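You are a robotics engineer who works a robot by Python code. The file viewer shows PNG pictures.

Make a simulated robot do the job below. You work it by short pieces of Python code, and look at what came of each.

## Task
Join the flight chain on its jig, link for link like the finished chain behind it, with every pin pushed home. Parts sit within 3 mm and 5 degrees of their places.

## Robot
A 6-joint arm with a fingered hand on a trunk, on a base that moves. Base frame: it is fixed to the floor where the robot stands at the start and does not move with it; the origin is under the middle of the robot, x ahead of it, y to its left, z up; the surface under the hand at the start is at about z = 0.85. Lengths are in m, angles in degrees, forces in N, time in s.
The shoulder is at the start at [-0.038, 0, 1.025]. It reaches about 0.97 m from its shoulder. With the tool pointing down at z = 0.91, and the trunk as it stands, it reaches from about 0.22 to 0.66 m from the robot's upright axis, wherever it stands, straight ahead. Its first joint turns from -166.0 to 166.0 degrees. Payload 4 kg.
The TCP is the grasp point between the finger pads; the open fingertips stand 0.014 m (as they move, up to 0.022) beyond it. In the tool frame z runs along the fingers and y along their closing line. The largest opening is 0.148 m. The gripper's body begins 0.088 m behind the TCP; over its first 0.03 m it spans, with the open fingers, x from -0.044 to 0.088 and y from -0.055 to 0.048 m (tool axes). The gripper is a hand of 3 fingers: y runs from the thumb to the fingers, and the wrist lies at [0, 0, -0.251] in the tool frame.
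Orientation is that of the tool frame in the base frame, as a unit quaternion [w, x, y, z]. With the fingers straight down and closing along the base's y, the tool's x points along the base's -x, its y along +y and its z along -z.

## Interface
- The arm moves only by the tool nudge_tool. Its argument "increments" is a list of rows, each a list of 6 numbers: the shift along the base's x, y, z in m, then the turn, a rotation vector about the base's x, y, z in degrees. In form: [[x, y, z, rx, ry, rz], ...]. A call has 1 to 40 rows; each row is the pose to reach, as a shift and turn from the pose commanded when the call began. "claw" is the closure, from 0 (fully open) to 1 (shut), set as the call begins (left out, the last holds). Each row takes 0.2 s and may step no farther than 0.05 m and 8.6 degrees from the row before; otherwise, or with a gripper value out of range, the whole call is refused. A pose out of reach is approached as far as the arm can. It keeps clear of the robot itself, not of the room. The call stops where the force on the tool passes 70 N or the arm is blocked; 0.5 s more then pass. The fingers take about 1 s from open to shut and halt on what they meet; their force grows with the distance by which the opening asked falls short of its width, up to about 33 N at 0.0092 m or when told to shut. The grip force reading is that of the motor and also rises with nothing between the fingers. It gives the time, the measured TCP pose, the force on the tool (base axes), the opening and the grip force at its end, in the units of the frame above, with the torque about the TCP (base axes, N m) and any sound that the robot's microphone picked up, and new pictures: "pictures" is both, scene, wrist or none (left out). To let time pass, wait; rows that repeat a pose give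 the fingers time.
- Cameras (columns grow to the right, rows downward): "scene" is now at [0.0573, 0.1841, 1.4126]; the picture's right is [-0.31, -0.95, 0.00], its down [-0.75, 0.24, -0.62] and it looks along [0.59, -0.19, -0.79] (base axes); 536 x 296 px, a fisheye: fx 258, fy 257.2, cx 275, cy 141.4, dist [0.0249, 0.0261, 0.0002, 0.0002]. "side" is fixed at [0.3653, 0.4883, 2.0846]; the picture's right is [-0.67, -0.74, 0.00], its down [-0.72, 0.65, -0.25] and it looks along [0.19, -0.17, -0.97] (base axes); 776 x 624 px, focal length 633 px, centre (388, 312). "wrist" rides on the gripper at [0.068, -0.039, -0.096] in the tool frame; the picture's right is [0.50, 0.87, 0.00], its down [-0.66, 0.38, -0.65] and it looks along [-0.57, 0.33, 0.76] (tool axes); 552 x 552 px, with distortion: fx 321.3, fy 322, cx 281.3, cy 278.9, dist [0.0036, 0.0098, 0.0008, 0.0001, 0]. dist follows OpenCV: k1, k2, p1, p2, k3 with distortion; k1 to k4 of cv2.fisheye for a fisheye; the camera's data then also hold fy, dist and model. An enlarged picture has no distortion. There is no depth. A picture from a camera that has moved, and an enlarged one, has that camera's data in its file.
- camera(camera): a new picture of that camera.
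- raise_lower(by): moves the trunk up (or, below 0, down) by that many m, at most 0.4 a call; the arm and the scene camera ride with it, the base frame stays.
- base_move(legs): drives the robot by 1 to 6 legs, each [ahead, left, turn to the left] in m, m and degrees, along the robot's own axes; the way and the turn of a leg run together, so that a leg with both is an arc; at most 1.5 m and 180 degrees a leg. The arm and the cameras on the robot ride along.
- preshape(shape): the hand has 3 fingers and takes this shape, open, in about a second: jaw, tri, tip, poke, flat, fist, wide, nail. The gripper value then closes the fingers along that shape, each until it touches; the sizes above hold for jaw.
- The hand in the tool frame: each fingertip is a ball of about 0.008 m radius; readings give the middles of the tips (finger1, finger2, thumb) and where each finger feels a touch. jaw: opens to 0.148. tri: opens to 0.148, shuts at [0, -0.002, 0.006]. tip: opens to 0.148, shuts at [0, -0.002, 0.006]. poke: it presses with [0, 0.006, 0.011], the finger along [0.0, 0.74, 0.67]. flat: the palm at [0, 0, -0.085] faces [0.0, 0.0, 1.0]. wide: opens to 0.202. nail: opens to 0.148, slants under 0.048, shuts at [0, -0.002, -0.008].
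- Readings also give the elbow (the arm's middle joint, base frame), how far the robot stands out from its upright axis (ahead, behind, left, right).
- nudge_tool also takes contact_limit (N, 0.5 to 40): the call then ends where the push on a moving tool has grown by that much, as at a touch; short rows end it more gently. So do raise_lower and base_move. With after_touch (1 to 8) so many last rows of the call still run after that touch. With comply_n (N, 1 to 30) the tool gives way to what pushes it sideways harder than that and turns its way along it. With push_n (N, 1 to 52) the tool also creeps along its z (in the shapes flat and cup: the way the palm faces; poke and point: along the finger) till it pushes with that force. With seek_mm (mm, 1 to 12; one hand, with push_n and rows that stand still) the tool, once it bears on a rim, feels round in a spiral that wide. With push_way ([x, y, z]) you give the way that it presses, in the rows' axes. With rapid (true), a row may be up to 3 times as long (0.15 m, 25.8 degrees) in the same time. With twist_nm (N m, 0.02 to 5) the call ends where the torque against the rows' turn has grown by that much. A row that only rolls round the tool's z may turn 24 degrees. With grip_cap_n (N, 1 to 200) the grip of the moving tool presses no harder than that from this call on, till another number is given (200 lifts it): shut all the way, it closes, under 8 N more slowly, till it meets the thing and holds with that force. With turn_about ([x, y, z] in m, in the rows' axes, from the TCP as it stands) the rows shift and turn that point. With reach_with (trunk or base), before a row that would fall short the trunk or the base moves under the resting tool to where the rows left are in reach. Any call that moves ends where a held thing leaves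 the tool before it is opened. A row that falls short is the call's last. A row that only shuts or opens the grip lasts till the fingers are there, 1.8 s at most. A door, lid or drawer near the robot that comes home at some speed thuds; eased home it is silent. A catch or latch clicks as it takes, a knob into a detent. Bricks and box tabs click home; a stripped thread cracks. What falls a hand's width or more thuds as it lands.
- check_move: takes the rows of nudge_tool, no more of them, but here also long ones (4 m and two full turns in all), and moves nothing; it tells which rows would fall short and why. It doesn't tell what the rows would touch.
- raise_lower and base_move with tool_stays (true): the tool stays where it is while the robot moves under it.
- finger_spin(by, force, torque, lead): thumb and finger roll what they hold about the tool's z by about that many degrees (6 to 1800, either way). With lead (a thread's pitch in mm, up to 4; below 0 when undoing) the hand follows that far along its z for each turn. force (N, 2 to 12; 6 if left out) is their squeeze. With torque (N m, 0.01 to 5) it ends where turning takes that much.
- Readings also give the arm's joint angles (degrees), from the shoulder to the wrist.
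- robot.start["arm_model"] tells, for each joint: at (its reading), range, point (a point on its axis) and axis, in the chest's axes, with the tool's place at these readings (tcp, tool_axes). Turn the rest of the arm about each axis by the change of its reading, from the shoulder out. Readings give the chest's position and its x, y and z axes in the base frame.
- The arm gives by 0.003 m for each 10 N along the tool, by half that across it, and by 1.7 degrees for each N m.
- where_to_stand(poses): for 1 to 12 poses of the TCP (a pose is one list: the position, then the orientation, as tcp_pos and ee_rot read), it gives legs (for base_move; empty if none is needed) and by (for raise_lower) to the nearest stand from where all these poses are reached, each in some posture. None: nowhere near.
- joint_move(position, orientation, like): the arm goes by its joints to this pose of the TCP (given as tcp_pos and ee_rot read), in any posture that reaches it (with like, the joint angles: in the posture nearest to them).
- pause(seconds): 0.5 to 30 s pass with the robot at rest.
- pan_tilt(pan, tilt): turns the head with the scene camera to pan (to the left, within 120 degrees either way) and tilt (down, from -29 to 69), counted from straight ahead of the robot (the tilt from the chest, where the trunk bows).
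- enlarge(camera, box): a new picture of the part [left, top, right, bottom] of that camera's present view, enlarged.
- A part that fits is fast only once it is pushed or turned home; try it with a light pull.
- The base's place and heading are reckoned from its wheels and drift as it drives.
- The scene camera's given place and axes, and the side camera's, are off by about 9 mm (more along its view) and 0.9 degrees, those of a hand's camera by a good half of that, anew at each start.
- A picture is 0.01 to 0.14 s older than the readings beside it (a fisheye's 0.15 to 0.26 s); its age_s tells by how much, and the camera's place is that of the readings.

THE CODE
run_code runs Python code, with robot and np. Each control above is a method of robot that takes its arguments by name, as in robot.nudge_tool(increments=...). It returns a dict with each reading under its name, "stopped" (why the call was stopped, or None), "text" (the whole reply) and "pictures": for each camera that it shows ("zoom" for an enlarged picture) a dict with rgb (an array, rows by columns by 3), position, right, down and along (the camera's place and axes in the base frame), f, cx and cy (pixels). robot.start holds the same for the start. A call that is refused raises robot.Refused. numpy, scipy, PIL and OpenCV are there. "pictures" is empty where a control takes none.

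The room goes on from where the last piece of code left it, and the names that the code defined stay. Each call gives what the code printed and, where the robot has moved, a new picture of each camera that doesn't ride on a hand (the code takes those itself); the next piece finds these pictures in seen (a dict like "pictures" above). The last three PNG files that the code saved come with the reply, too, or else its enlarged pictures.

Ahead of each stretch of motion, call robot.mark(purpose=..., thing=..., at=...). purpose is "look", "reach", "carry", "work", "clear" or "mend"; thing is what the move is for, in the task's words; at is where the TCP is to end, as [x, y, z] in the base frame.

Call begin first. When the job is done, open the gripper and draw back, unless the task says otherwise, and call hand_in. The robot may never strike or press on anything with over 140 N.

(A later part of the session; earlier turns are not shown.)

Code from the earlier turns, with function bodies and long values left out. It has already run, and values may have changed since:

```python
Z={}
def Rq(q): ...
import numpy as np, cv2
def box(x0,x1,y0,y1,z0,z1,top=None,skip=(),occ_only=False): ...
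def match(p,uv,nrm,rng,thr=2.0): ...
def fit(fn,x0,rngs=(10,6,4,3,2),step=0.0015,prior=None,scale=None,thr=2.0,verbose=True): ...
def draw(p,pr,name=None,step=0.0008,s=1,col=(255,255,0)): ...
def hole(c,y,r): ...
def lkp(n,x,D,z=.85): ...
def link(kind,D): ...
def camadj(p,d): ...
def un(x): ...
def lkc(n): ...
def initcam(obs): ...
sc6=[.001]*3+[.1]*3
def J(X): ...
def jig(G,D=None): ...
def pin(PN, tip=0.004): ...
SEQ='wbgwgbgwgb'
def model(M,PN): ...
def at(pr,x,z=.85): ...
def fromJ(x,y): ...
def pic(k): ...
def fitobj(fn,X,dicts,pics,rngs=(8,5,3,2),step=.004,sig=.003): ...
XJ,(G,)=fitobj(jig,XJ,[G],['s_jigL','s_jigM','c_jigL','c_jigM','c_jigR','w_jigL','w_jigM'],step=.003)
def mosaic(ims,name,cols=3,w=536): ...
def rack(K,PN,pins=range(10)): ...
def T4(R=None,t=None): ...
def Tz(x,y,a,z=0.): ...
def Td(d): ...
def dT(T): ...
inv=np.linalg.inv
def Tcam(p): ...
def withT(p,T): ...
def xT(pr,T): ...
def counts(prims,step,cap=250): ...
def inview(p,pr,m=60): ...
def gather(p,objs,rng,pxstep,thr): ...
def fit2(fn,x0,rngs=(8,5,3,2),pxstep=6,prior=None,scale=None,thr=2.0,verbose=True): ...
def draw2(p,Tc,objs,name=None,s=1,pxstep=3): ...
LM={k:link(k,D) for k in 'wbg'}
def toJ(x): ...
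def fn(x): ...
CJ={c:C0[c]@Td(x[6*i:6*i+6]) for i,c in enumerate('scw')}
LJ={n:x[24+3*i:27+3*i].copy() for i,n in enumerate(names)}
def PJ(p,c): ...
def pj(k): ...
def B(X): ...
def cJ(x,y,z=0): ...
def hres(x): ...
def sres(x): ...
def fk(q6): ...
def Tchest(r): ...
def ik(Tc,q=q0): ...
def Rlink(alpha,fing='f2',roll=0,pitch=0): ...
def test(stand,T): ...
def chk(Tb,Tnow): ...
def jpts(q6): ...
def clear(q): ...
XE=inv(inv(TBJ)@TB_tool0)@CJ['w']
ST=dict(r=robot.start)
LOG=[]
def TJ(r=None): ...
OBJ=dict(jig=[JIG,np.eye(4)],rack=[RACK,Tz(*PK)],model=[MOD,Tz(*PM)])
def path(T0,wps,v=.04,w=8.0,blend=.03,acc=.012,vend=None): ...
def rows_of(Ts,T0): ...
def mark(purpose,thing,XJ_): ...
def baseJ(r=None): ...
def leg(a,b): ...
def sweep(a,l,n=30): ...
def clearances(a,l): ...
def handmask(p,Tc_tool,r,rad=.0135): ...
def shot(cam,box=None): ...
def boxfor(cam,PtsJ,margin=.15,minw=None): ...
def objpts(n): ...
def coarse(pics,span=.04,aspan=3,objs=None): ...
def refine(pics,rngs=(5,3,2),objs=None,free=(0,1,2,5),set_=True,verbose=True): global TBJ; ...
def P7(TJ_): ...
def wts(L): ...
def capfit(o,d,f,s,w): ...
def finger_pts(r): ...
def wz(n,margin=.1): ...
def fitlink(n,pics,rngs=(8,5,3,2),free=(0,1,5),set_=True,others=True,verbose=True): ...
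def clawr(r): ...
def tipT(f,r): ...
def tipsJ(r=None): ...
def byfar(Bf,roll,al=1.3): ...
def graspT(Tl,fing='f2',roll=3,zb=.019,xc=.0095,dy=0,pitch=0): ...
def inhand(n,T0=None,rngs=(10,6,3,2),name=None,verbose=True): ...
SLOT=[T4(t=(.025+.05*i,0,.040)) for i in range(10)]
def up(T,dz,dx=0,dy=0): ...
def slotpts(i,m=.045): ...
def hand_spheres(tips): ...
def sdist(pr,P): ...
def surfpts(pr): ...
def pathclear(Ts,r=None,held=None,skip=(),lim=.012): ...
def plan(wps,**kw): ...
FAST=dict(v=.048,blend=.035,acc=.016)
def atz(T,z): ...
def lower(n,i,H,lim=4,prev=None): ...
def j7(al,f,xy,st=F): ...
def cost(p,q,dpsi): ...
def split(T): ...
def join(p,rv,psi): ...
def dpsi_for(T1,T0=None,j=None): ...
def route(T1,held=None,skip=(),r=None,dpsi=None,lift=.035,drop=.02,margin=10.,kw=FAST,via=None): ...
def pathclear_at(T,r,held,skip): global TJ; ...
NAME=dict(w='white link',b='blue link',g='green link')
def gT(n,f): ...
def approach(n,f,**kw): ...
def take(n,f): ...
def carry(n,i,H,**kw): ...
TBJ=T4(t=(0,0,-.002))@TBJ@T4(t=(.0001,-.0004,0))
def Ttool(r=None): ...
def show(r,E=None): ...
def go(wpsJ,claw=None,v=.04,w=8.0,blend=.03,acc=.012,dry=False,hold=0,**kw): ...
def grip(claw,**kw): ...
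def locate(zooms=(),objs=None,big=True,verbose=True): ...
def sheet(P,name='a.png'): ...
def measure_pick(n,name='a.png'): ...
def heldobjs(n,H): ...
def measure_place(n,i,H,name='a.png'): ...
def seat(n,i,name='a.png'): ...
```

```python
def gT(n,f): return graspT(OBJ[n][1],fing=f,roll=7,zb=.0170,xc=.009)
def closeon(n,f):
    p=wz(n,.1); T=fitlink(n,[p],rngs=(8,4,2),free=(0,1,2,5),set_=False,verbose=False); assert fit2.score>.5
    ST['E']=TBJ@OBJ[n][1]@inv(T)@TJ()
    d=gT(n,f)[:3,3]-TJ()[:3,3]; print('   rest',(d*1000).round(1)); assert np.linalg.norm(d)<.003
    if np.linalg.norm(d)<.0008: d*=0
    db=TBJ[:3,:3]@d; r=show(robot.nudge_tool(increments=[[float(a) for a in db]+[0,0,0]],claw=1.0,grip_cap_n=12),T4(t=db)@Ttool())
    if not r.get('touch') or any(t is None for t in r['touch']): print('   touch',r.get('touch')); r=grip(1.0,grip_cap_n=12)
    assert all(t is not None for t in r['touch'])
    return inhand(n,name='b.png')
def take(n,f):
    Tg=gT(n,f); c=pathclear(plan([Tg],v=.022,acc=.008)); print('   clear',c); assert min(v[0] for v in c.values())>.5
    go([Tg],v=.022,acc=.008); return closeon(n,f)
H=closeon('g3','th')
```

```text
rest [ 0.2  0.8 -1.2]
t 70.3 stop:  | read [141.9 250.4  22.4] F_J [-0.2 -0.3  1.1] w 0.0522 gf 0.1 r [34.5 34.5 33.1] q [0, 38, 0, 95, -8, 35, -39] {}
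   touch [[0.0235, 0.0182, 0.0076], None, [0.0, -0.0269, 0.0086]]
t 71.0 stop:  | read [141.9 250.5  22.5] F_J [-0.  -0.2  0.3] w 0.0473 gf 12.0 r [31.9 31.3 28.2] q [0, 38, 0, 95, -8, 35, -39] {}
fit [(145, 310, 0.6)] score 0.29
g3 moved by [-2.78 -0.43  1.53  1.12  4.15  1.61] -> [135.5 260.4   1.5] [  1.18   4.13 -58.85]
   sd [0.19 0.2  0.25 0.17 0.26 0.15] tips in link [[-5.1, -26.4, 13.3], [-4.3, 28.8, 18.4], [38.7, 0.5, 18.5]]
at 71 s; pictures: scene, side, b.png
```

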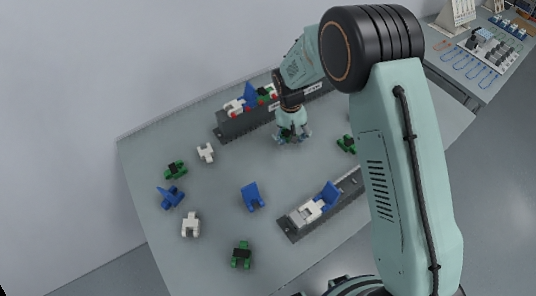

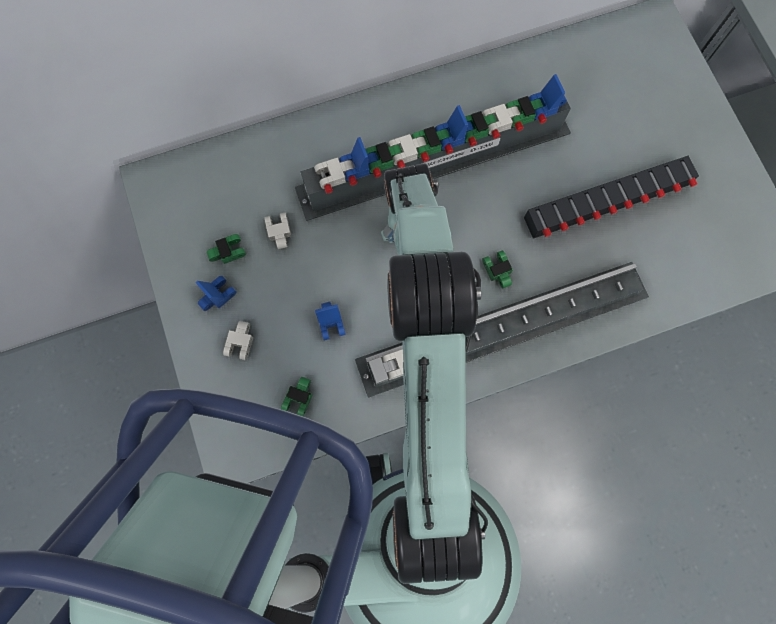

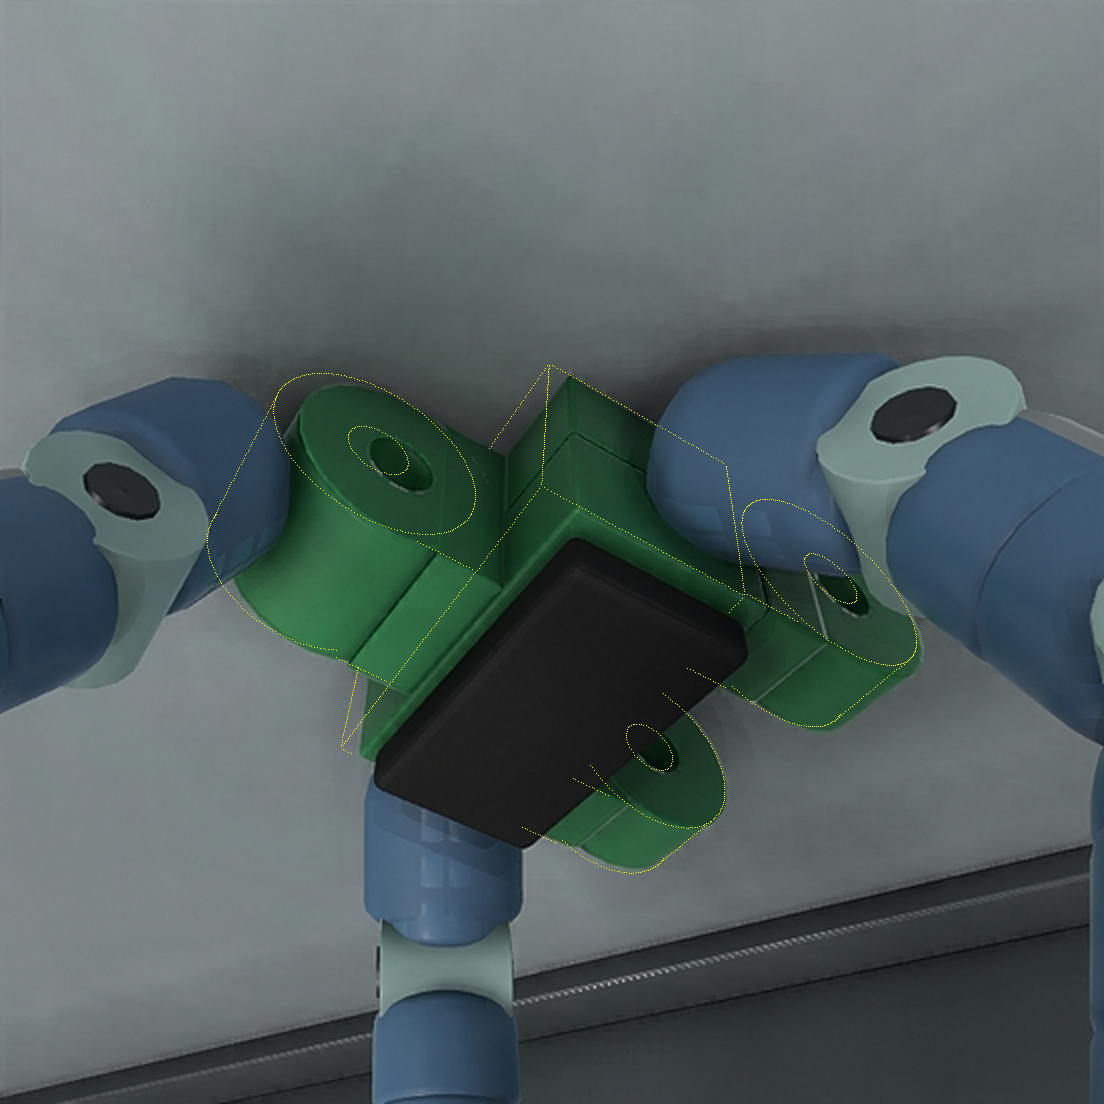

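```python
def inhand(n,T0=None,name=None,verbose=True):
    Tl=OBJ[n][1].copy() if T0 is None else TJ()@T0; pw=shot('wrist'); best=None
    for st in ([(0,0,0),(-.002,0,0),(-.004,0,0),(-.002,.002,0),(-.002,-.002,0),(0,0,-.002),(-.002,0,.002),(.002,0,0)]):
        OBJ[n][1]=Tl@T4(t=st); fitlink(n,[pw],rngs=(7,5),free=(0,1,2,5),others=False,verbose=False); T=fitlink(n,[pw],rngs=(4,3,2),free=range(6),others=False,verbose=False)
        if best is None or fit2.score>best[0]: best=(fit2.score,T)
        if fit2.score>.72: break
    OBJ[n][1]=best[1]; p=wz(n,.1); T=fitlink(n,[p],rngs=(5,3,2),free=range(6),others=False,verbose=False)
    H=inv(TJ())@T
    if verbose: print('   in hand: moved',(dT(inv(Tl)@T)*[1000,1000,1000,1,1,1]).round(2),'score %.2f %.2f'%(best[0],fit2.score),'tips',((tipsJ()-T[:3,3])@T[:3,:3]*1000).round(1).tolist())
    if name: draw2(p,inv(TBJ)@p['Tb'],[OBJ[n]],name)
    return H
OBJ['g3'][1]=Tz(*LJ['g3']); H=inhand('g3',name='b.png')
```

```text
in hand: moved [-4.76  0.25  0.73  1.14  0.82 -0.5 ] score 0.79 0.72 tips [[-1.4, -27.2, 14.4], [-2.3, 28.0, 19.5], [41.6, 1.3, 17.1]]
at 71 s; pictures: b.png
```

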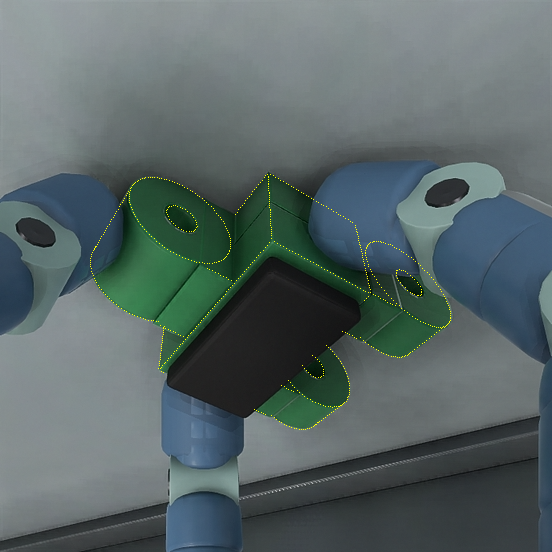

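```python
H=carry('g3',2,H)
```

```text
route z 0.137 1 turn 61 {'b1': (1.5, 0.91, 141), 'table': (8.2, 0.0, 194)}
t 74.1 stop:  | read [141.3   2.3  92.3] F_J [ 0.3  0.6 -1.7] w 0.0468 gf 11.9 r [30.7 31.4 28. ] q [18, 6, 0, 140, 14, 23, -137] {}
   in hand: moved [-1.12 -0.3   0.53 -0.12  0.29 -0.19] score 0.75 0.69 tips [[1.8, -23.0, 12.8], [1.7, 30.2, 18.7], [45.4, 3.4, 15.7]]
   slip [-1.12 -0.3   0.53 -0.12  0.29 -0.19]
   located: shift [ 2.53  1.14 -0.61  0.31  0.21 -0.04] score 0.66 [(734, 831, 0.44), (233, 320, 0.32)]
   link vs place [ 1.33  0.96 30.98  0.19  0.5  -0.22]
at 74 s; pictures: scene, side, a.png
```

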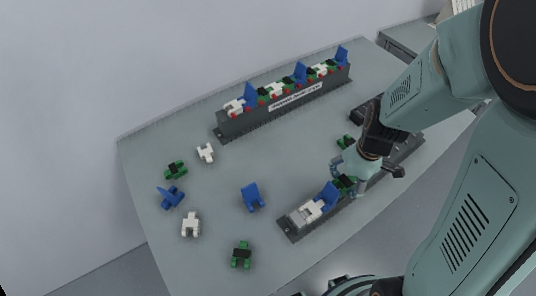

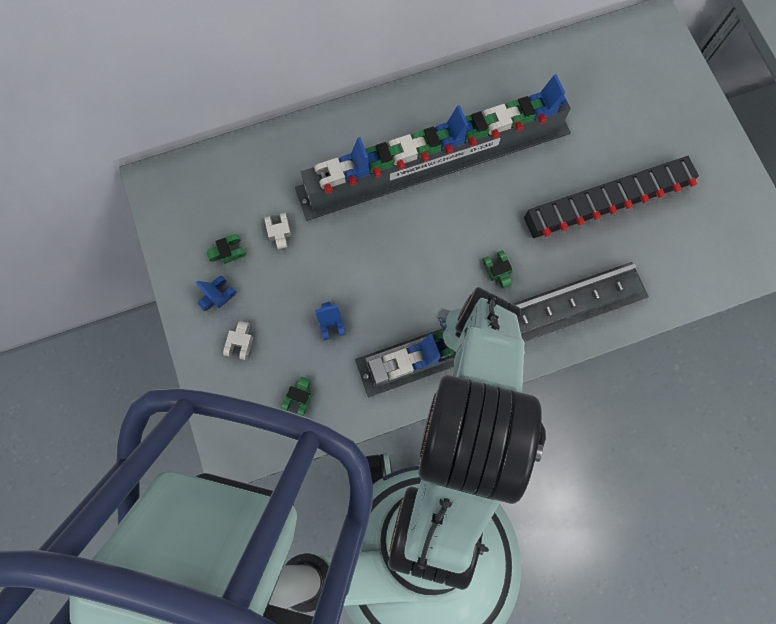

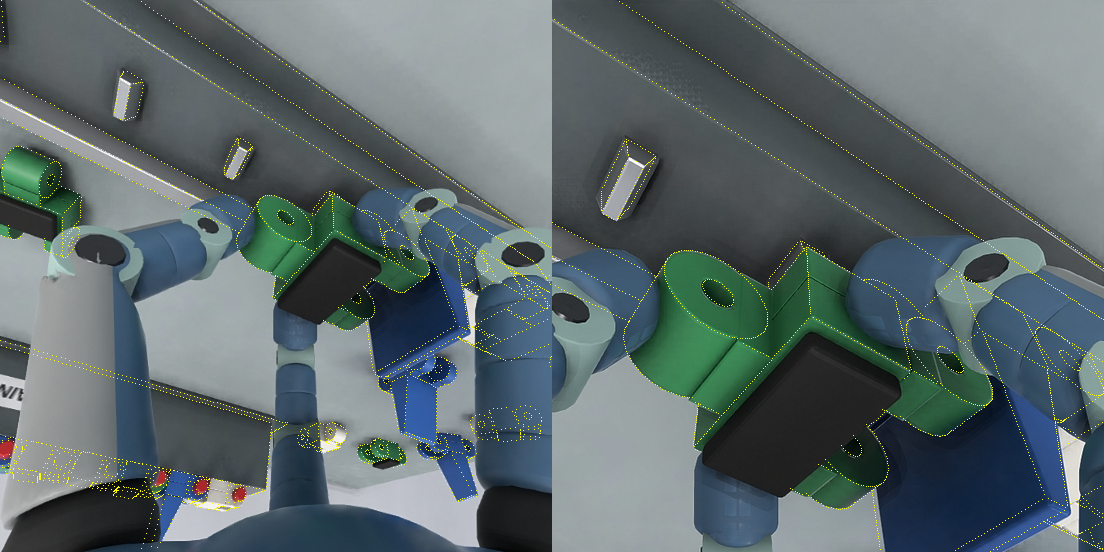

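```python
def tipsJ(): T=TJ(); return np.array(ST['r']['fingertips'])@T[:3,:3].T+T[:3,3]
def lower(n,i,H,lim=4,prev=None):
    tl=np.array(ST['r']['fingertips'])@inv(H)[:3,:3].T+inv(H)[:3,3]
    zfar=tl[tl[:,1].argmax(),2]; zend=float(np.clip(.0222-zfar,.0005,.004))
    yt=0 if prev is None else (OBJ[prev][1]@[.025,0,0,1])[1]
    Tp=up(SLOT[i],zend,0,float(np.clip(yt*.5-.0002,-.0007,.0001)))@inv(H)
    r=go([up(Tp,.0265-zend),Tp],v=.005,blend=.002,acc=.003,contact_limit=lim); print('   zend',round(zend*1000,1))
    return r
def setdown(n,i,H,prev):
    lower(n,i,H,prev=prev); H=measure_place(n,i,H,name=None); d=dT(inv(SLOT[i])@OBJ[n][1])
    assert d[2]<.0055 and abs(d[0])<.0015 and abs(d[1])<.0018
    mark('clear',NAME[n[0]],TJ()[:3,3]+[0,0,.06])
    grip(clawr(.042)); return seat(n,i)
d=setdown('g3',2,H,'b1')
```

```text
t 75.8 stop: stopped in row 6: the force on the tool changed by as much as was asked; the commanded pos | read [137.6   1.3  75.7] F_J [-0.9  0.4 -0.3] w 0.0467 gf 11.8 r [31.9 31.4 27.2] q [18, 8, 0, 140, 15, 19, -138] {}
   zend 2.7
   in hand: moved [-0.96  0.26  0.63  1.77  1.03  0.43] score 0.72 0.70 tips [[-2.0, -26.2, 13.6], [-0.4, 27.8, 18.1], [42.4, 0.2, 17.8]]
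   slip [-0.96  0.26  0.63  1.77  1.03  0.43]
   located: shift [ 1.33 -0.88 -0.58  0.1   0.01  0.25] score 0.63 [(574, 667, 0.45), (169, 263, 0.27)]
   link vs place [-1.56  0.69 13.81  1.79  1.13  0.72]
Traceback (most recent call last):
  File "code57", line 15, in <module>
    d=setdown('g3',2,H,'b1')
  File "code57", line 12, in setdown
    assert d[2]<.0055 and abs(d[0])<.0015 and abs(d[1])<.0018
           ^^^^^^^^^^^^^^^^^^^^^^^^^^^^^^^^^^^^^^^^^^^^^^^^^^
AssertionError
at 76 s; pictures: scene, side, 247_zoom.png, 249_zoom.png
```

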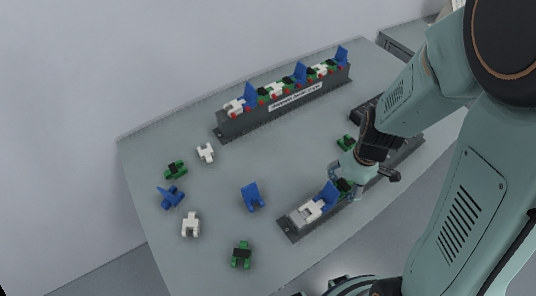

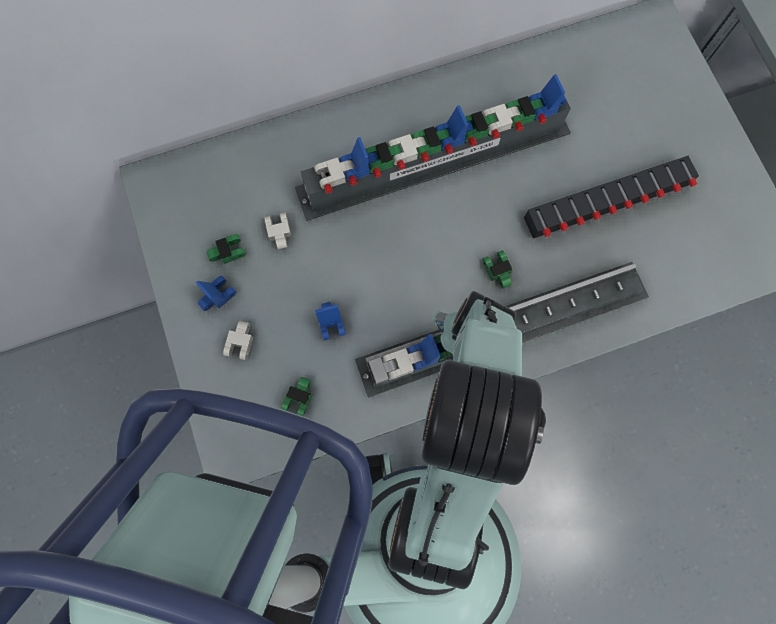

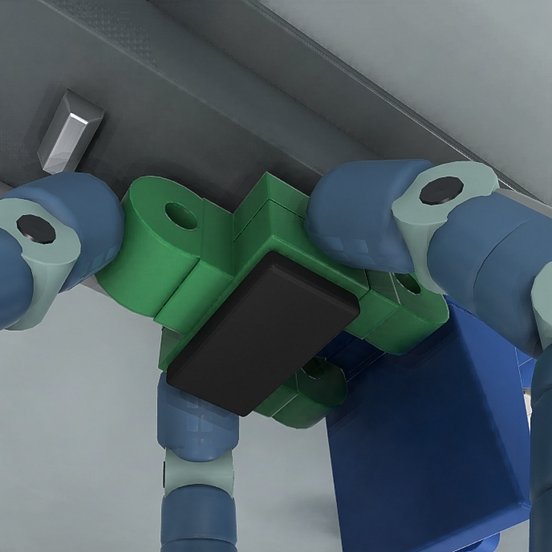

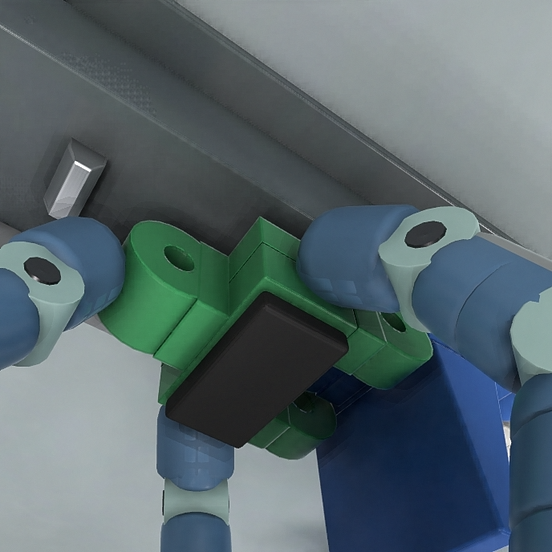

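```python
H=measure_place('g3',2,H)
ps=shot('side',boxfor('side',slotpts(1,.06))); fitlink('b1',[ps],rngs=(5,3,2),free=range(6),set_=False); draw2(ps,CJ['s'],list(OBJ.values()),'b.png');
```

```text
in hand: moved [-0.96  0.26  0.63  1.77  1.02  0.42] score 0.72 0.70 tips [[-2.0, -26.2, 13.6], [-0.4, 27.8, 18.1], [42.4, 0.2, 17.8]]
   slip [-0.96  0.26  0.63  1.77  1.02  0.42]
   located: shift [ 1.37  0.23 -0.84  0.06  0.16  0.14] score 0.60 [(593, 658, 0.48), (187, 251, 0.42)]
   link vs place [-0.24  0.92 13.    1.85  1.28  0.85]
fit [(355, 379, 0.45)] score 0.65
b1 moved by [-0.    0.03 -1.19 -0.29  0.27  0.09] -> [75.   0.2 38.8] [-0.29  0.28  0.67]
at 76 s; pictures: a.png, b.png
```

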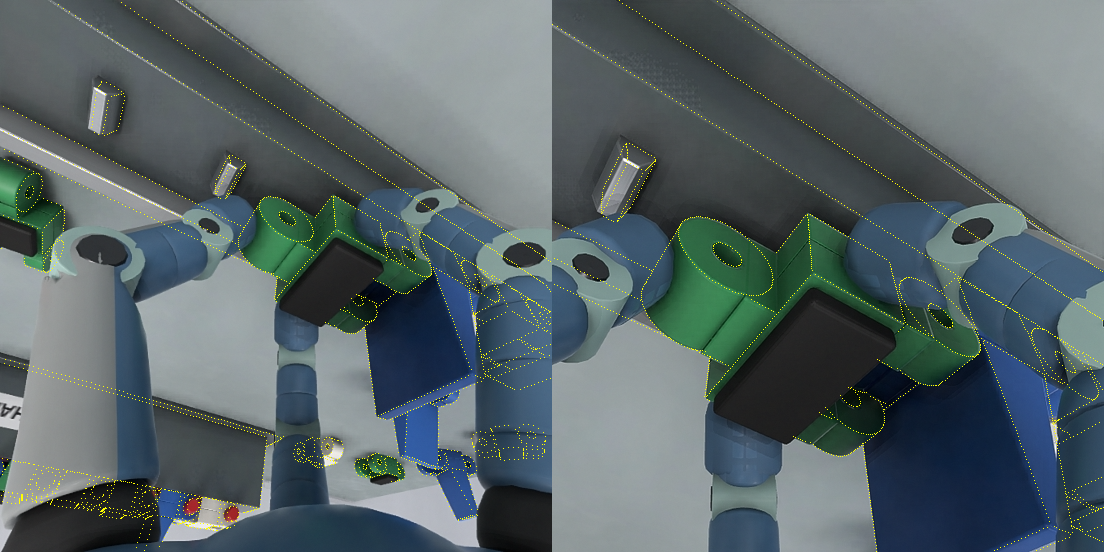

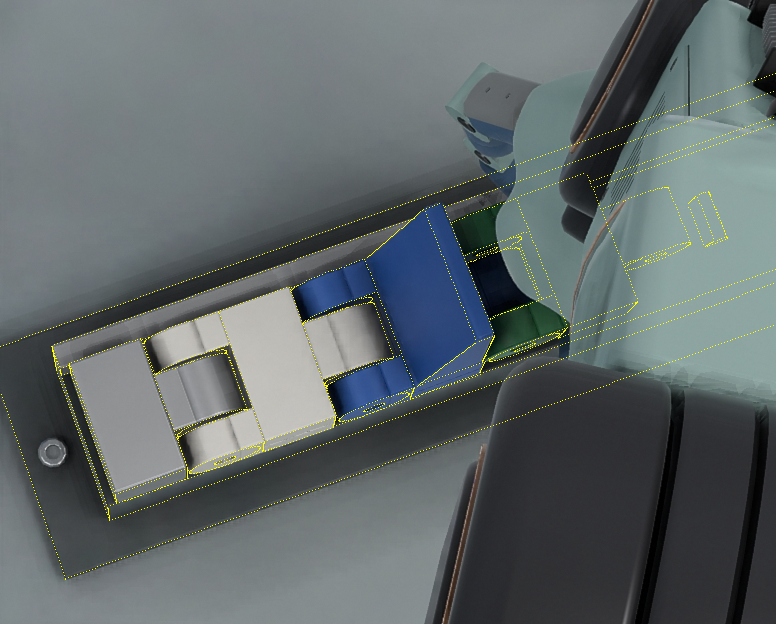

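```python
pw=shot('wrist'); pr1=shot('wrist',[60,40,280,260]); pr2=shot('wrist',[300,230,520,450])
ks=['rb','rt','ry','ryt','rz','fy','fz','yb','yf']; T0=TJ(); c=T4(t=T0[:3,3])
oldv=[(Z[k],CJ[k[0]]) for k in ['w_jigL','w_jigM','w_jigR','c_jigL','c_jigM','s_jigM']]
def f(x):
    g=dict(G); g.update(zip(ks,x[6:])); jg=jig(g); Tt=c@Td(x[:6])@inv(c)@T0
    held=xT(OBJ['g3'][0],Tt@H)
    for q in held:q['occ']=True
    sc=jg+sum([xT(*OBJ[n]) for n in('w1','b1','g4','b3')],[])+held
    return [(withT(p,Tt@XE),sc) for p in(pw,pr1,pr2)]+[(withT(p,T),jg) for p,T in oldv]
x0=np.r_[np.zeros(6),[G[k] for k in ks]]; x0[6]=.0052; x0[8]=.008
x=fit(f,x0,rngs=(7,4,2.5),step=.0025,scale=np.r_[sc6,[.001]*len(ks)],prior=lambda x:np.r_[x[:3]/.002,x[3:6]/.15,(x[6:]-x0[6:])/.002])
print(x[:6]*[1000,1000,1000,1,1,1],dict(zip(ks,(x[6:]*1000).round(2))))
V=f(x); mosaic([draw(p,pr,step=.0005) for p,pr in V[1:3]]+[draw(*V[4])],'a.png',w=552)
```

```text
fit [(512, 548, 0.36), (127, 171, 0.34), (112, 114, 0.51), (655, 676, 0.55), (589, 598, 0.27), (390, 393, 0.59), (778, 796, 0.51), (720, 723, 0.52), (927, 956, 0.46)]
[-0.1481  0.2248 -0.011  -0.102   0.0936  0.0723] {'rb': np.float64(4.63), 'rt': np.float64(2.15), 'ry': np.float64(8.08), 'ryt': np.float64(8.04), 'rz': np.float64(9.62), 'fy': np.float64(22.98), 'fz': np.float64(53.23), 'yb': np.float64(30.95), 'yf': np.float64(-21.79)}
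at 76 s; pictures: a.png
```

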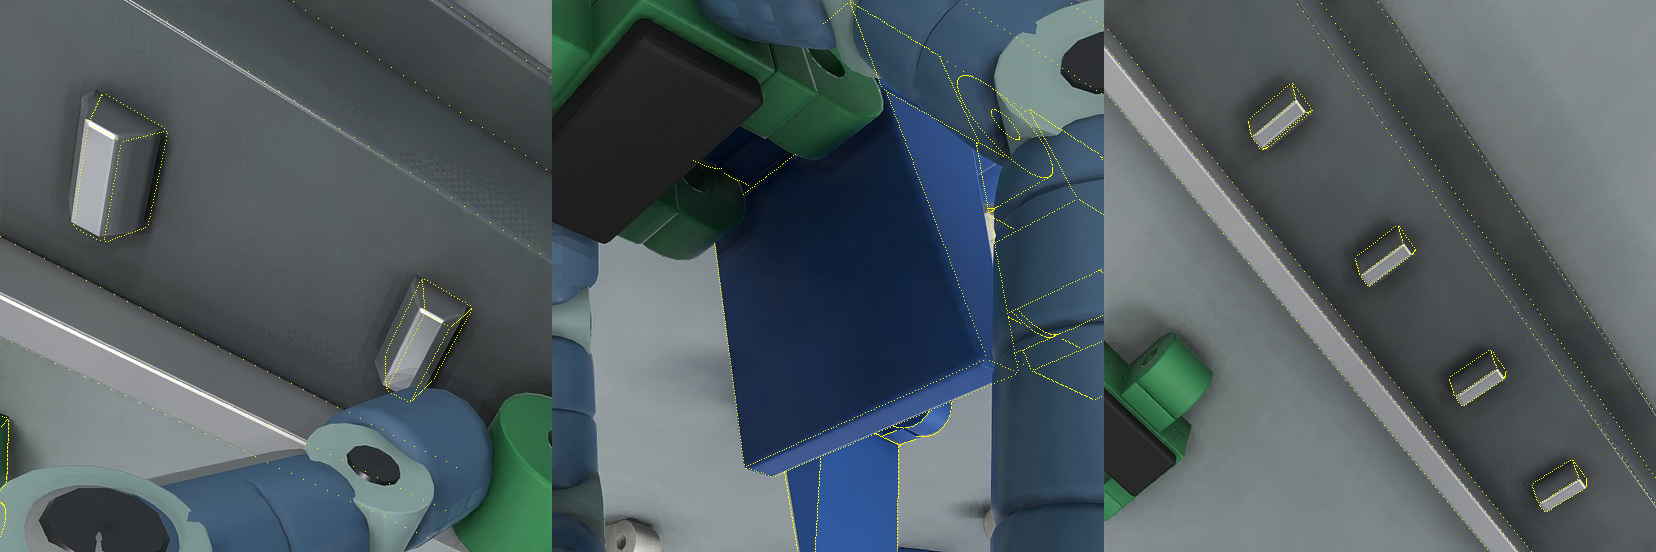

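```python
G.update(rb=.0046,rt=.0021,ry=.008,ryt=.008,rz=.0096,fz=.0532,yf=-.0218)
JIG=jig(G)
for q in JIG[-10:]: q['skip']=(0,1,2,3,4,6,8,10)
OBJ['jig'][0]=JIG
_locate=locate
def locate(zooms=(),objs=None,big=True,verbose=True,held=None):
    T0=TJ()
    for it in range(4):
        ob=objs if held is None else heldobjs(*held)
        Ta=TJ(); P=_locate(zooms,ob,big=big and it==0,verbose=False)
        if np.linalg.norm(TJ()[:3,3]-Ta[:3,3])<.0002: break
    locate.score=fit2.score
    if verbose: print('   located: shift',((TJ()[:3,3]-T0[:3,3])*1000).round(2),'it',it,'score %.2f'%fit2.score,fit2.info)
    return P
def ribpts(i): return np.array([[.025+.05*i+x,y,z] for x in(.04,.11) for y in(-.022,.031) for z in(.04,.053)])
def flightpts(i): return np.array([[.025+.05*i+x,y,z] for x in(-.012,.012) for y in(-.022,.022) for z in(.06,.113)])
def zoomsfor(i):
    th=(TJ()@XE)[0,3]>TJ()[0,3]
    if not th: return [slotpts(i)]
    return [ribpts(i) if i<9 else np.array([[x,y,z] for x in(.49,.54) for y in(-.035,.045) for z in(0,.053)]),flightpts(i-1) if SEQ[i-1]=='b' else slotpts(i-1,.03)]
def measure_place(n,i,H,name='a.png'):
    H1=inhand(n,H); assert fit2.score>.5
    P=locate(zoomsfor(i),held=(n,H1)); OBJ[n][1]=TJ()@H1
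    print('   link vs place',(dT(inv(SLOT[i])@OBJ[n][1])*[1000,1000,1000,1,1,1]).round(2))
    if name: sheet(P,name)
    assert locate.score>.5
    return H1
def lower(n,i,H,lim=4,prev=None):
    tl=np.array(ST['r']['fingertips'])@inv(H)[:3,:3].T+inv(H)[:3,3]
    zfar=tl[tl[:,1].argmax(),2]; zend=float(np.clip(.0222-zfar,.0005,.0035))
    yt=0 if prev is None else (OBJ[prev][1]@[.025,0,0,1])[1]
    Tp=up(SLOT[i],zend,.0002,float(np.clip(yt*.5-.0003,-.0007,0)))@inv(H)
    z0=(TJ()@H)[2,3]-.04; z1=.0265 if z0>.028 else z0+.001
    r=go([up(Tp,z1-zend),Tp],v=.005,blend=.001,acc=.002,contact_limit=lim); print('   zend',round(zend*1000,1))
    return r
H=measure_place('g3',2,H)
mark('carry','green link',(SLOT[2]@inv(H))[:3,3])
d=setdown('g3',2,H,'b1')
```

```text
in hand: moved [ 0.    0.    0.01  0.03 -0.01 -0.01] score 0.75 0.69 tips [[-2.0, -26.2, 13.6], [-0.5, 27.8, 18.0], [42.4, 0.2, 17.8]]
   located: shift [-0.55  0.54 -0.47] it 1 score 0.56 [(585, 616, 0.49), (217, 242, 0.79), (182, 245, 0.52)]
   link vs place [-0.81  1.51 12.56  1.99  1.31  0.79]
t 76.8 stop:  | read [138.7  -0.3  65.8] F_J [ 0.4 -0.4  1.1] w 0.0471 gf 11.5 r [32.9 31.4 27.2] q [16, 10, 0, 140, 7, 18, -128] {}
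   zend 3.5
   in hand: moved [ 0.17 -0.18  0.2   0.14 -0.38  0.29] score 0.74 0.72 tips [[-1.8, -27.5, 14.2], [-0.4, 28.0, 17.8], [42.3, 0.2, 17.3]]
   located: shift [-0.76  0.05  0.2 ] it 1 score 0.57 [(486, 553, 0.48), (166, 201, 0.7), (205, 253, 0.33)]
   link vs place [-0.35 -0.14  3.86  0.19 -0.5   0.16]
t 78.2 stop:  | read [137.4   0.2  67.1] F_J [ 0.  -0.1  0.8] w 0.0686 gf 0.2 r [42.7 43.6 41.4] q [16, 10, 0, 140, 7, 18, -128] {}
   seated vs place [-0.25  0.47 -1.57 -1.1  -0.09  0.49] [(298, 322, 0.34)] 0.74
at 78 s; pictures: scene, side, a.png
```

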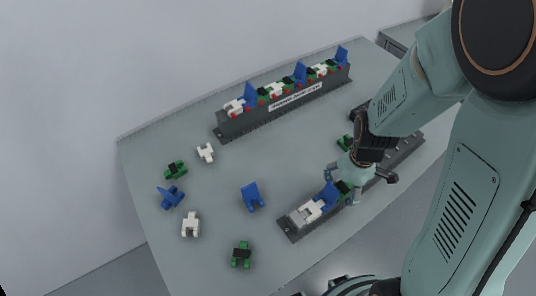

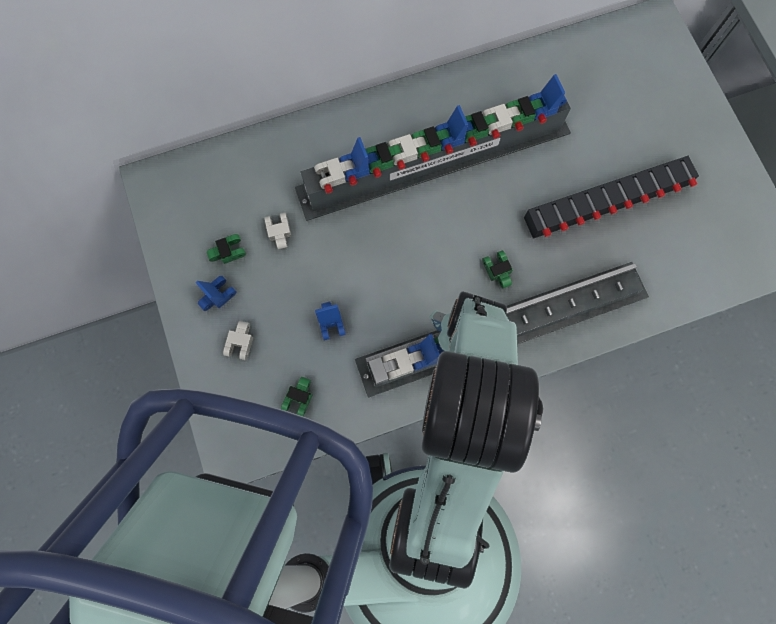

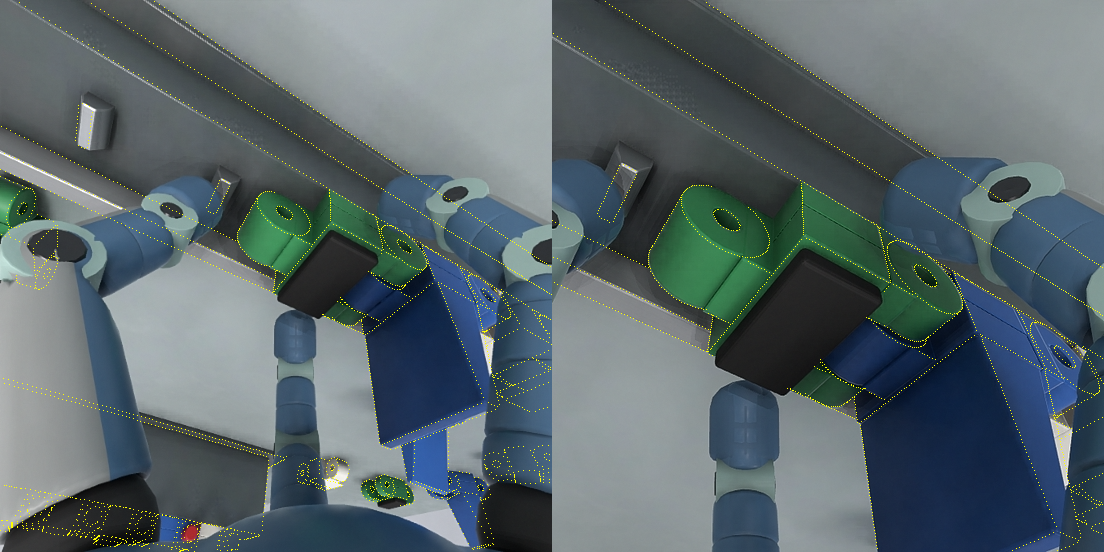

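```python
OBJ['g3'][1]=SLOT[2].copy(); ST['E']=None
def closeon(n,f):
    p=wz(n,.1); T=fitlink(n,[p],rngs=(8,4,2),free=(0,1,2,5),set_=False,verbose=False); assert fit2.score>.5
    ST['E']=TBJ@OBJ[n][1]@inv(T)@TJ()
    d=gT(n,f)[:3,3]-TJ()[:3,3]; print('   rest',(d*1000).round(1)); assert np.linalg.norm(d[:2])<.0025 and abs(d[2])<.0018
    r=grip(1.0,grip_cap_n=12); assert all(t is not None for t in r['touch'])
    return inhand(n,name='b.png')
def gT(n,f): return graspT(OBJ[n][1],fing=f,roll=7,zb=.0178,xc=.0095)
def lower(n,i,H,lim=4,prev=None):
    tl=np.array(ST['r']['fingertips'])@inv(H)[:3,:3].T+inv(H)[:3,3]
    zfar=tl[tl[:,1].argmax(),2]; zend=float(np.clip(.0222-zfar,.0005,.0035))
    yt=float(np.clip((OBJ[prev][1]@[.025,0,0,1])[1],-.0008,.0006)); z0=(TJ()@H)[2,3]-.04
    P=[(.0265,yt),(.021,yt),(.015,min(yt,0)-.0007),(.012,min(yt,0)-.0007),(.009,-.0003),(zend,-.0002)]
    if z0<.027: P=[(z0+.001,-.0006)]+[p for p in P if p[0]<z0]
    r=go([up(SLOT[i],z,.0003,y)@inv(H) for z,y in P],v=.005,blend=.001,acc=.002,contact_limit=lim); print('   zend',round(zend*1000,1))
    return r
def carry(n,i,H,**kw):
    Th=up(SLOT[i],.031,.012 if SEQ[i-1]=='b' else .001)@inv(H); W=route(Th,held=(OBJ[n][0],H),skip=[n],**kw)
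    mark('carry',NAME[n[0]],(SLOT[i]@inv(H))[:3,3]); go(W,**FAST); return measure_place(n,i,H)
approach('w3','f2',lift=.075)
ps=shot('side',boxfor('side',slotpts(1,.08))); fitlink('g3',[ps],rngs=(5,3,2)); draw2(ps,CJ['s'],list(OBJ.values()),'b.png');
```

```text
route z 0.154 1 turn -62 {'jig': (7.1, 0.0, 43), 'g3': (4.8, 0.0, 21)}
t 81.6 stop:  | read [-254.   163.4   61. ] F_J [-0.7 -0.3  0.3] w 0.0684 gf 0.2 r [42.7 42.3 41.4] q [-40, 28, 0, 110, -2, 31, -3] {}
   located: shift [ 0.16 -2.98 -1.31] it 1 score 0.77 [(556, 599, 0.36), (618, 633, 0.38)]
fit [(584, 596, 0.35)] score 0.79
w3 moved by [-0.01 -0.    0.  ] -> [-260.7  156.5    0. ] [ 0.   0.  57.7]
fit [(277, 286, 0.33)] score 0.79
g3 moved by [-0.09 -0.42  0.24] -> [124.9  -0.4  40. ] [0.   0.   0.24]
at 82 s; pictures: scene, side, a.png, b.png
```

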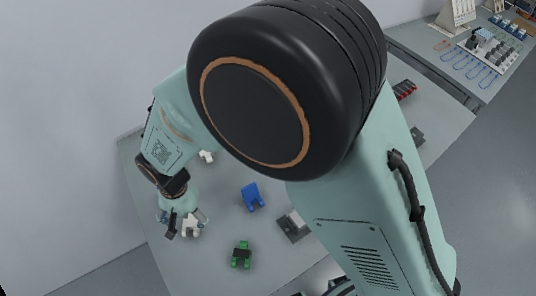

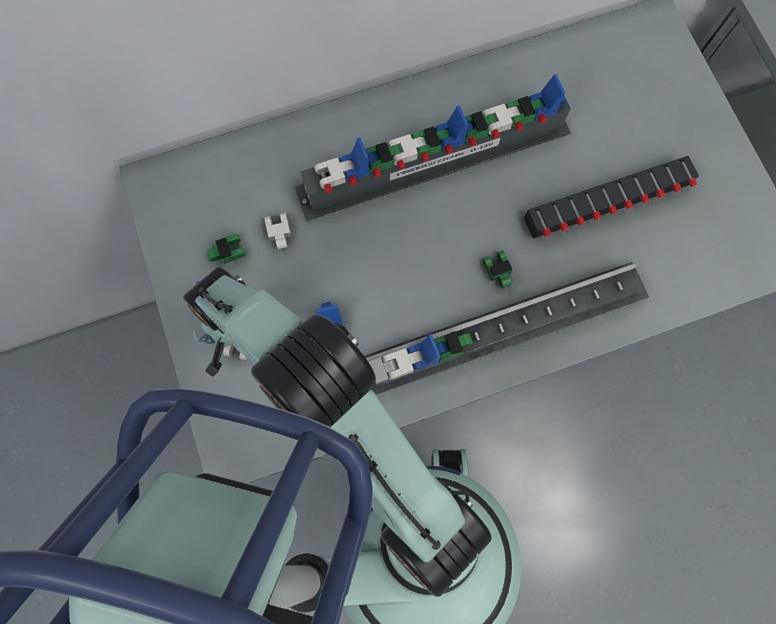

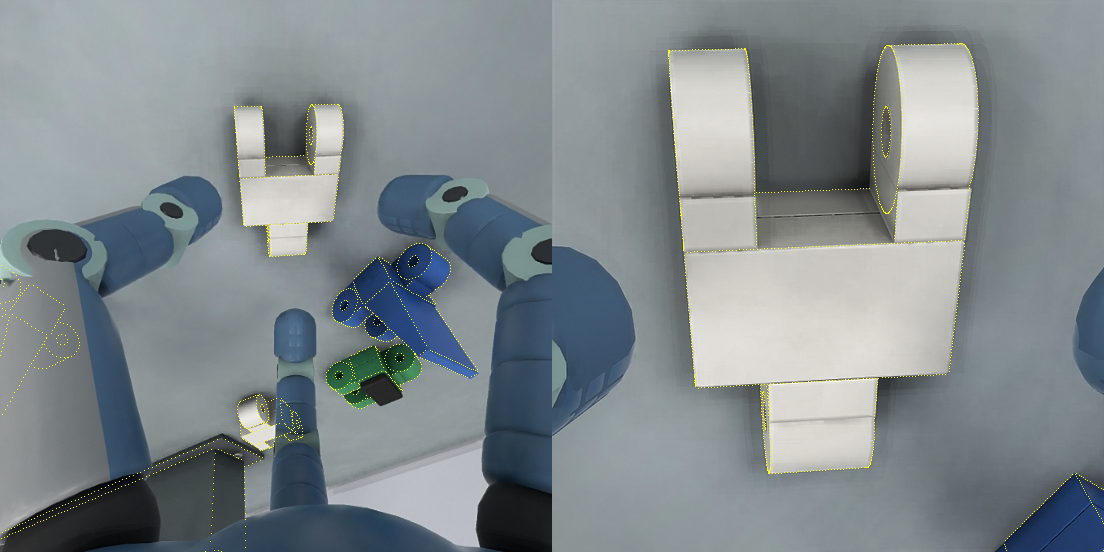

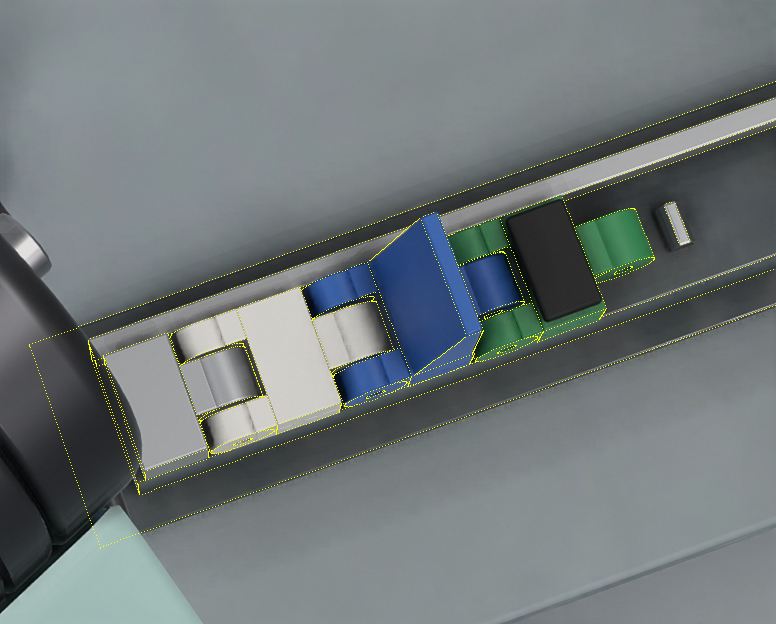

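```python
H=take('w3','f2')
H=carry('w3',3,H,margin=14)
```

```text
clear {'w3': (5.0, 0.83, 65), 'table': (4.0, 0.83, 65)}
t 82.7 stop:  | read [-255.2  166.5   23.9] F_J [-0.6 -0.1  0. ] w 0.0684 gf 0.1 r [42.7 42.3 41.4] q [-40, 32, 0, 110, -2, 26, -2] {}
   rest [-0.4  0.3  0.3]
t 84.0 stop:  | read [-255.1  166.6   24.4] F_J [0.1 0.1 0.2] w 0.0493 gf 11.7 r [30.9 30.3 33.5] q [-40, 32, 0, 110, -2, 26, -2] {}
   in hand: moved [-1.47  0.06 -0.33 -0.28  0.15  0.62] score 0.86 0.82 tips [[-3.8, 26.2, 21.3], [41.1, -0.9, 19.2], [-6.5, -29.2, 14.0]]
   route z 0.151 1 turn -58 {'g3': (7.1, 0.99, 150), 'table': (7.5, 0.0, 130)}
t 87.7 stop:  | read [187.4   1.   95.8] F_J [-1.   0.5  0. ] w 0.0482 gf 12.3 r [30.5 27.9 32. ] q [26, 8, 0, 135, 19, 25, -28] {}
   in hand: moved [-0.87  0.62  0.16  1.93  0.98 -0.32] score 0.80 0.75 tips [[-2.8, 26.0, 21.7], [39.3, -1.3, 18.9], [-5.1, -28.1, 16.1]]
   located: shift [0.05 1.59 0.12] it 1 score 0.78 [(646, 680, 0.38), (416, 418, 0.32)]
   link vs place [ 0.21  2.11 31.25  1.84  0.89 -0.01]
at 88 s; pictures: scene, side, b.png, a.png
```

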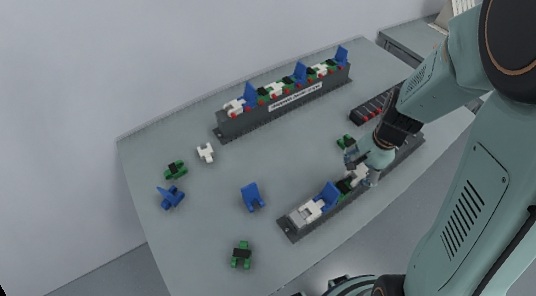

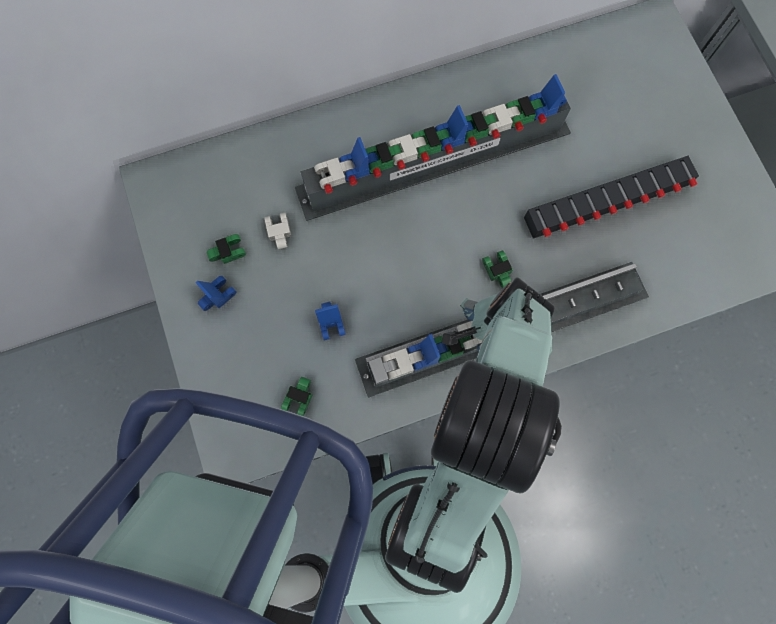

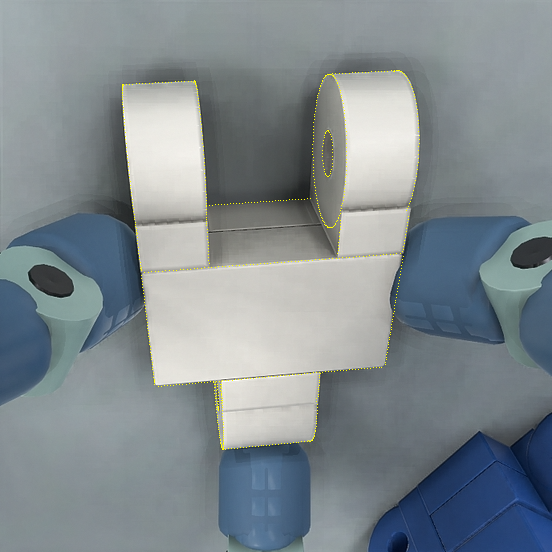

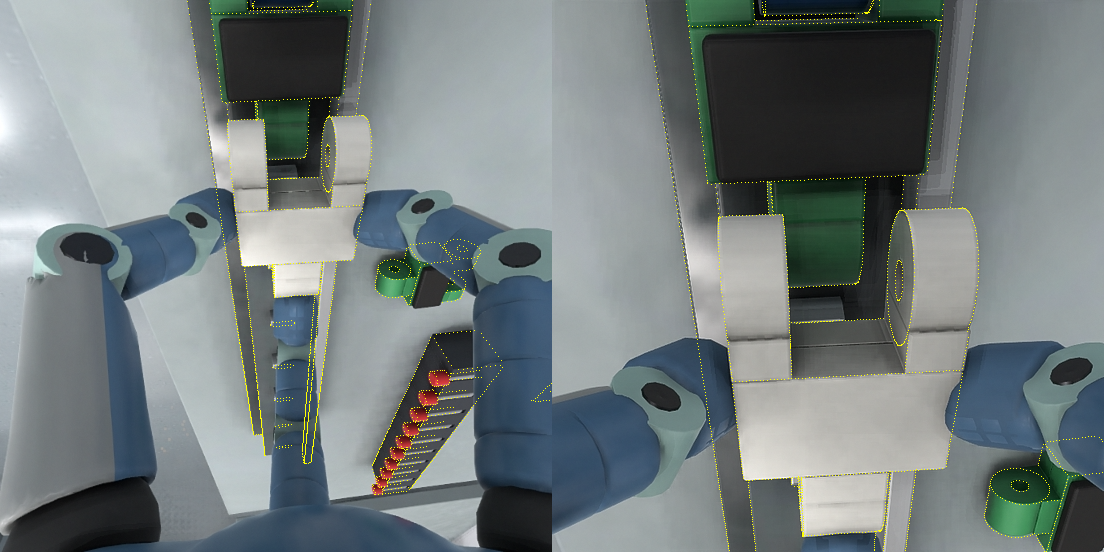

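```python
d=setdown('w3',3,H,'g3')
```

```text
t 90.2 stop: stopped in row 8: the force on the tool changed by as much as was asked; the commanded pos | read [186.1  -0.4  65.5] F_J [-0.6 -1.   0. ] w 0.0489 gf 12.1 r [30.8 27.9 32. ] q [24, 13, 0, 136, 17, 20, -25] {}
   zend 0.5
   in hand: moved [-0.42 -0.08  0.19  0.07  0.2   0.2 ] score 0.58 0.51 tips [[-3.8, 25.8, 21.4], [39.6, -1.3, 18.8], [-4.8, -28.0, 15.9]]
   located: shift [ 0.31 -1.29  0.15] it 1 score 0.76 [(739, 755, 0.3), (545, 558, 0.35)]
   link vs place [-0.25 -0.4   1.91  0.22  0.02  0.13]
t 91.3 stop:  | read [185.9  -0.3  65.3] F_J [ 0.3 -0.1  0.5] w 0.0685 gf 0.1 r [42.  41.8 42.3] q [24, 13, 0, 136, 17, 20, -25] {}
   seated vs place [-0.09 -0.42  0.04 -0.16 -0.24 -0.02] [(281, 283, 0.42)] 0.82
at 91 s; pictures: scene, side, a.png
```

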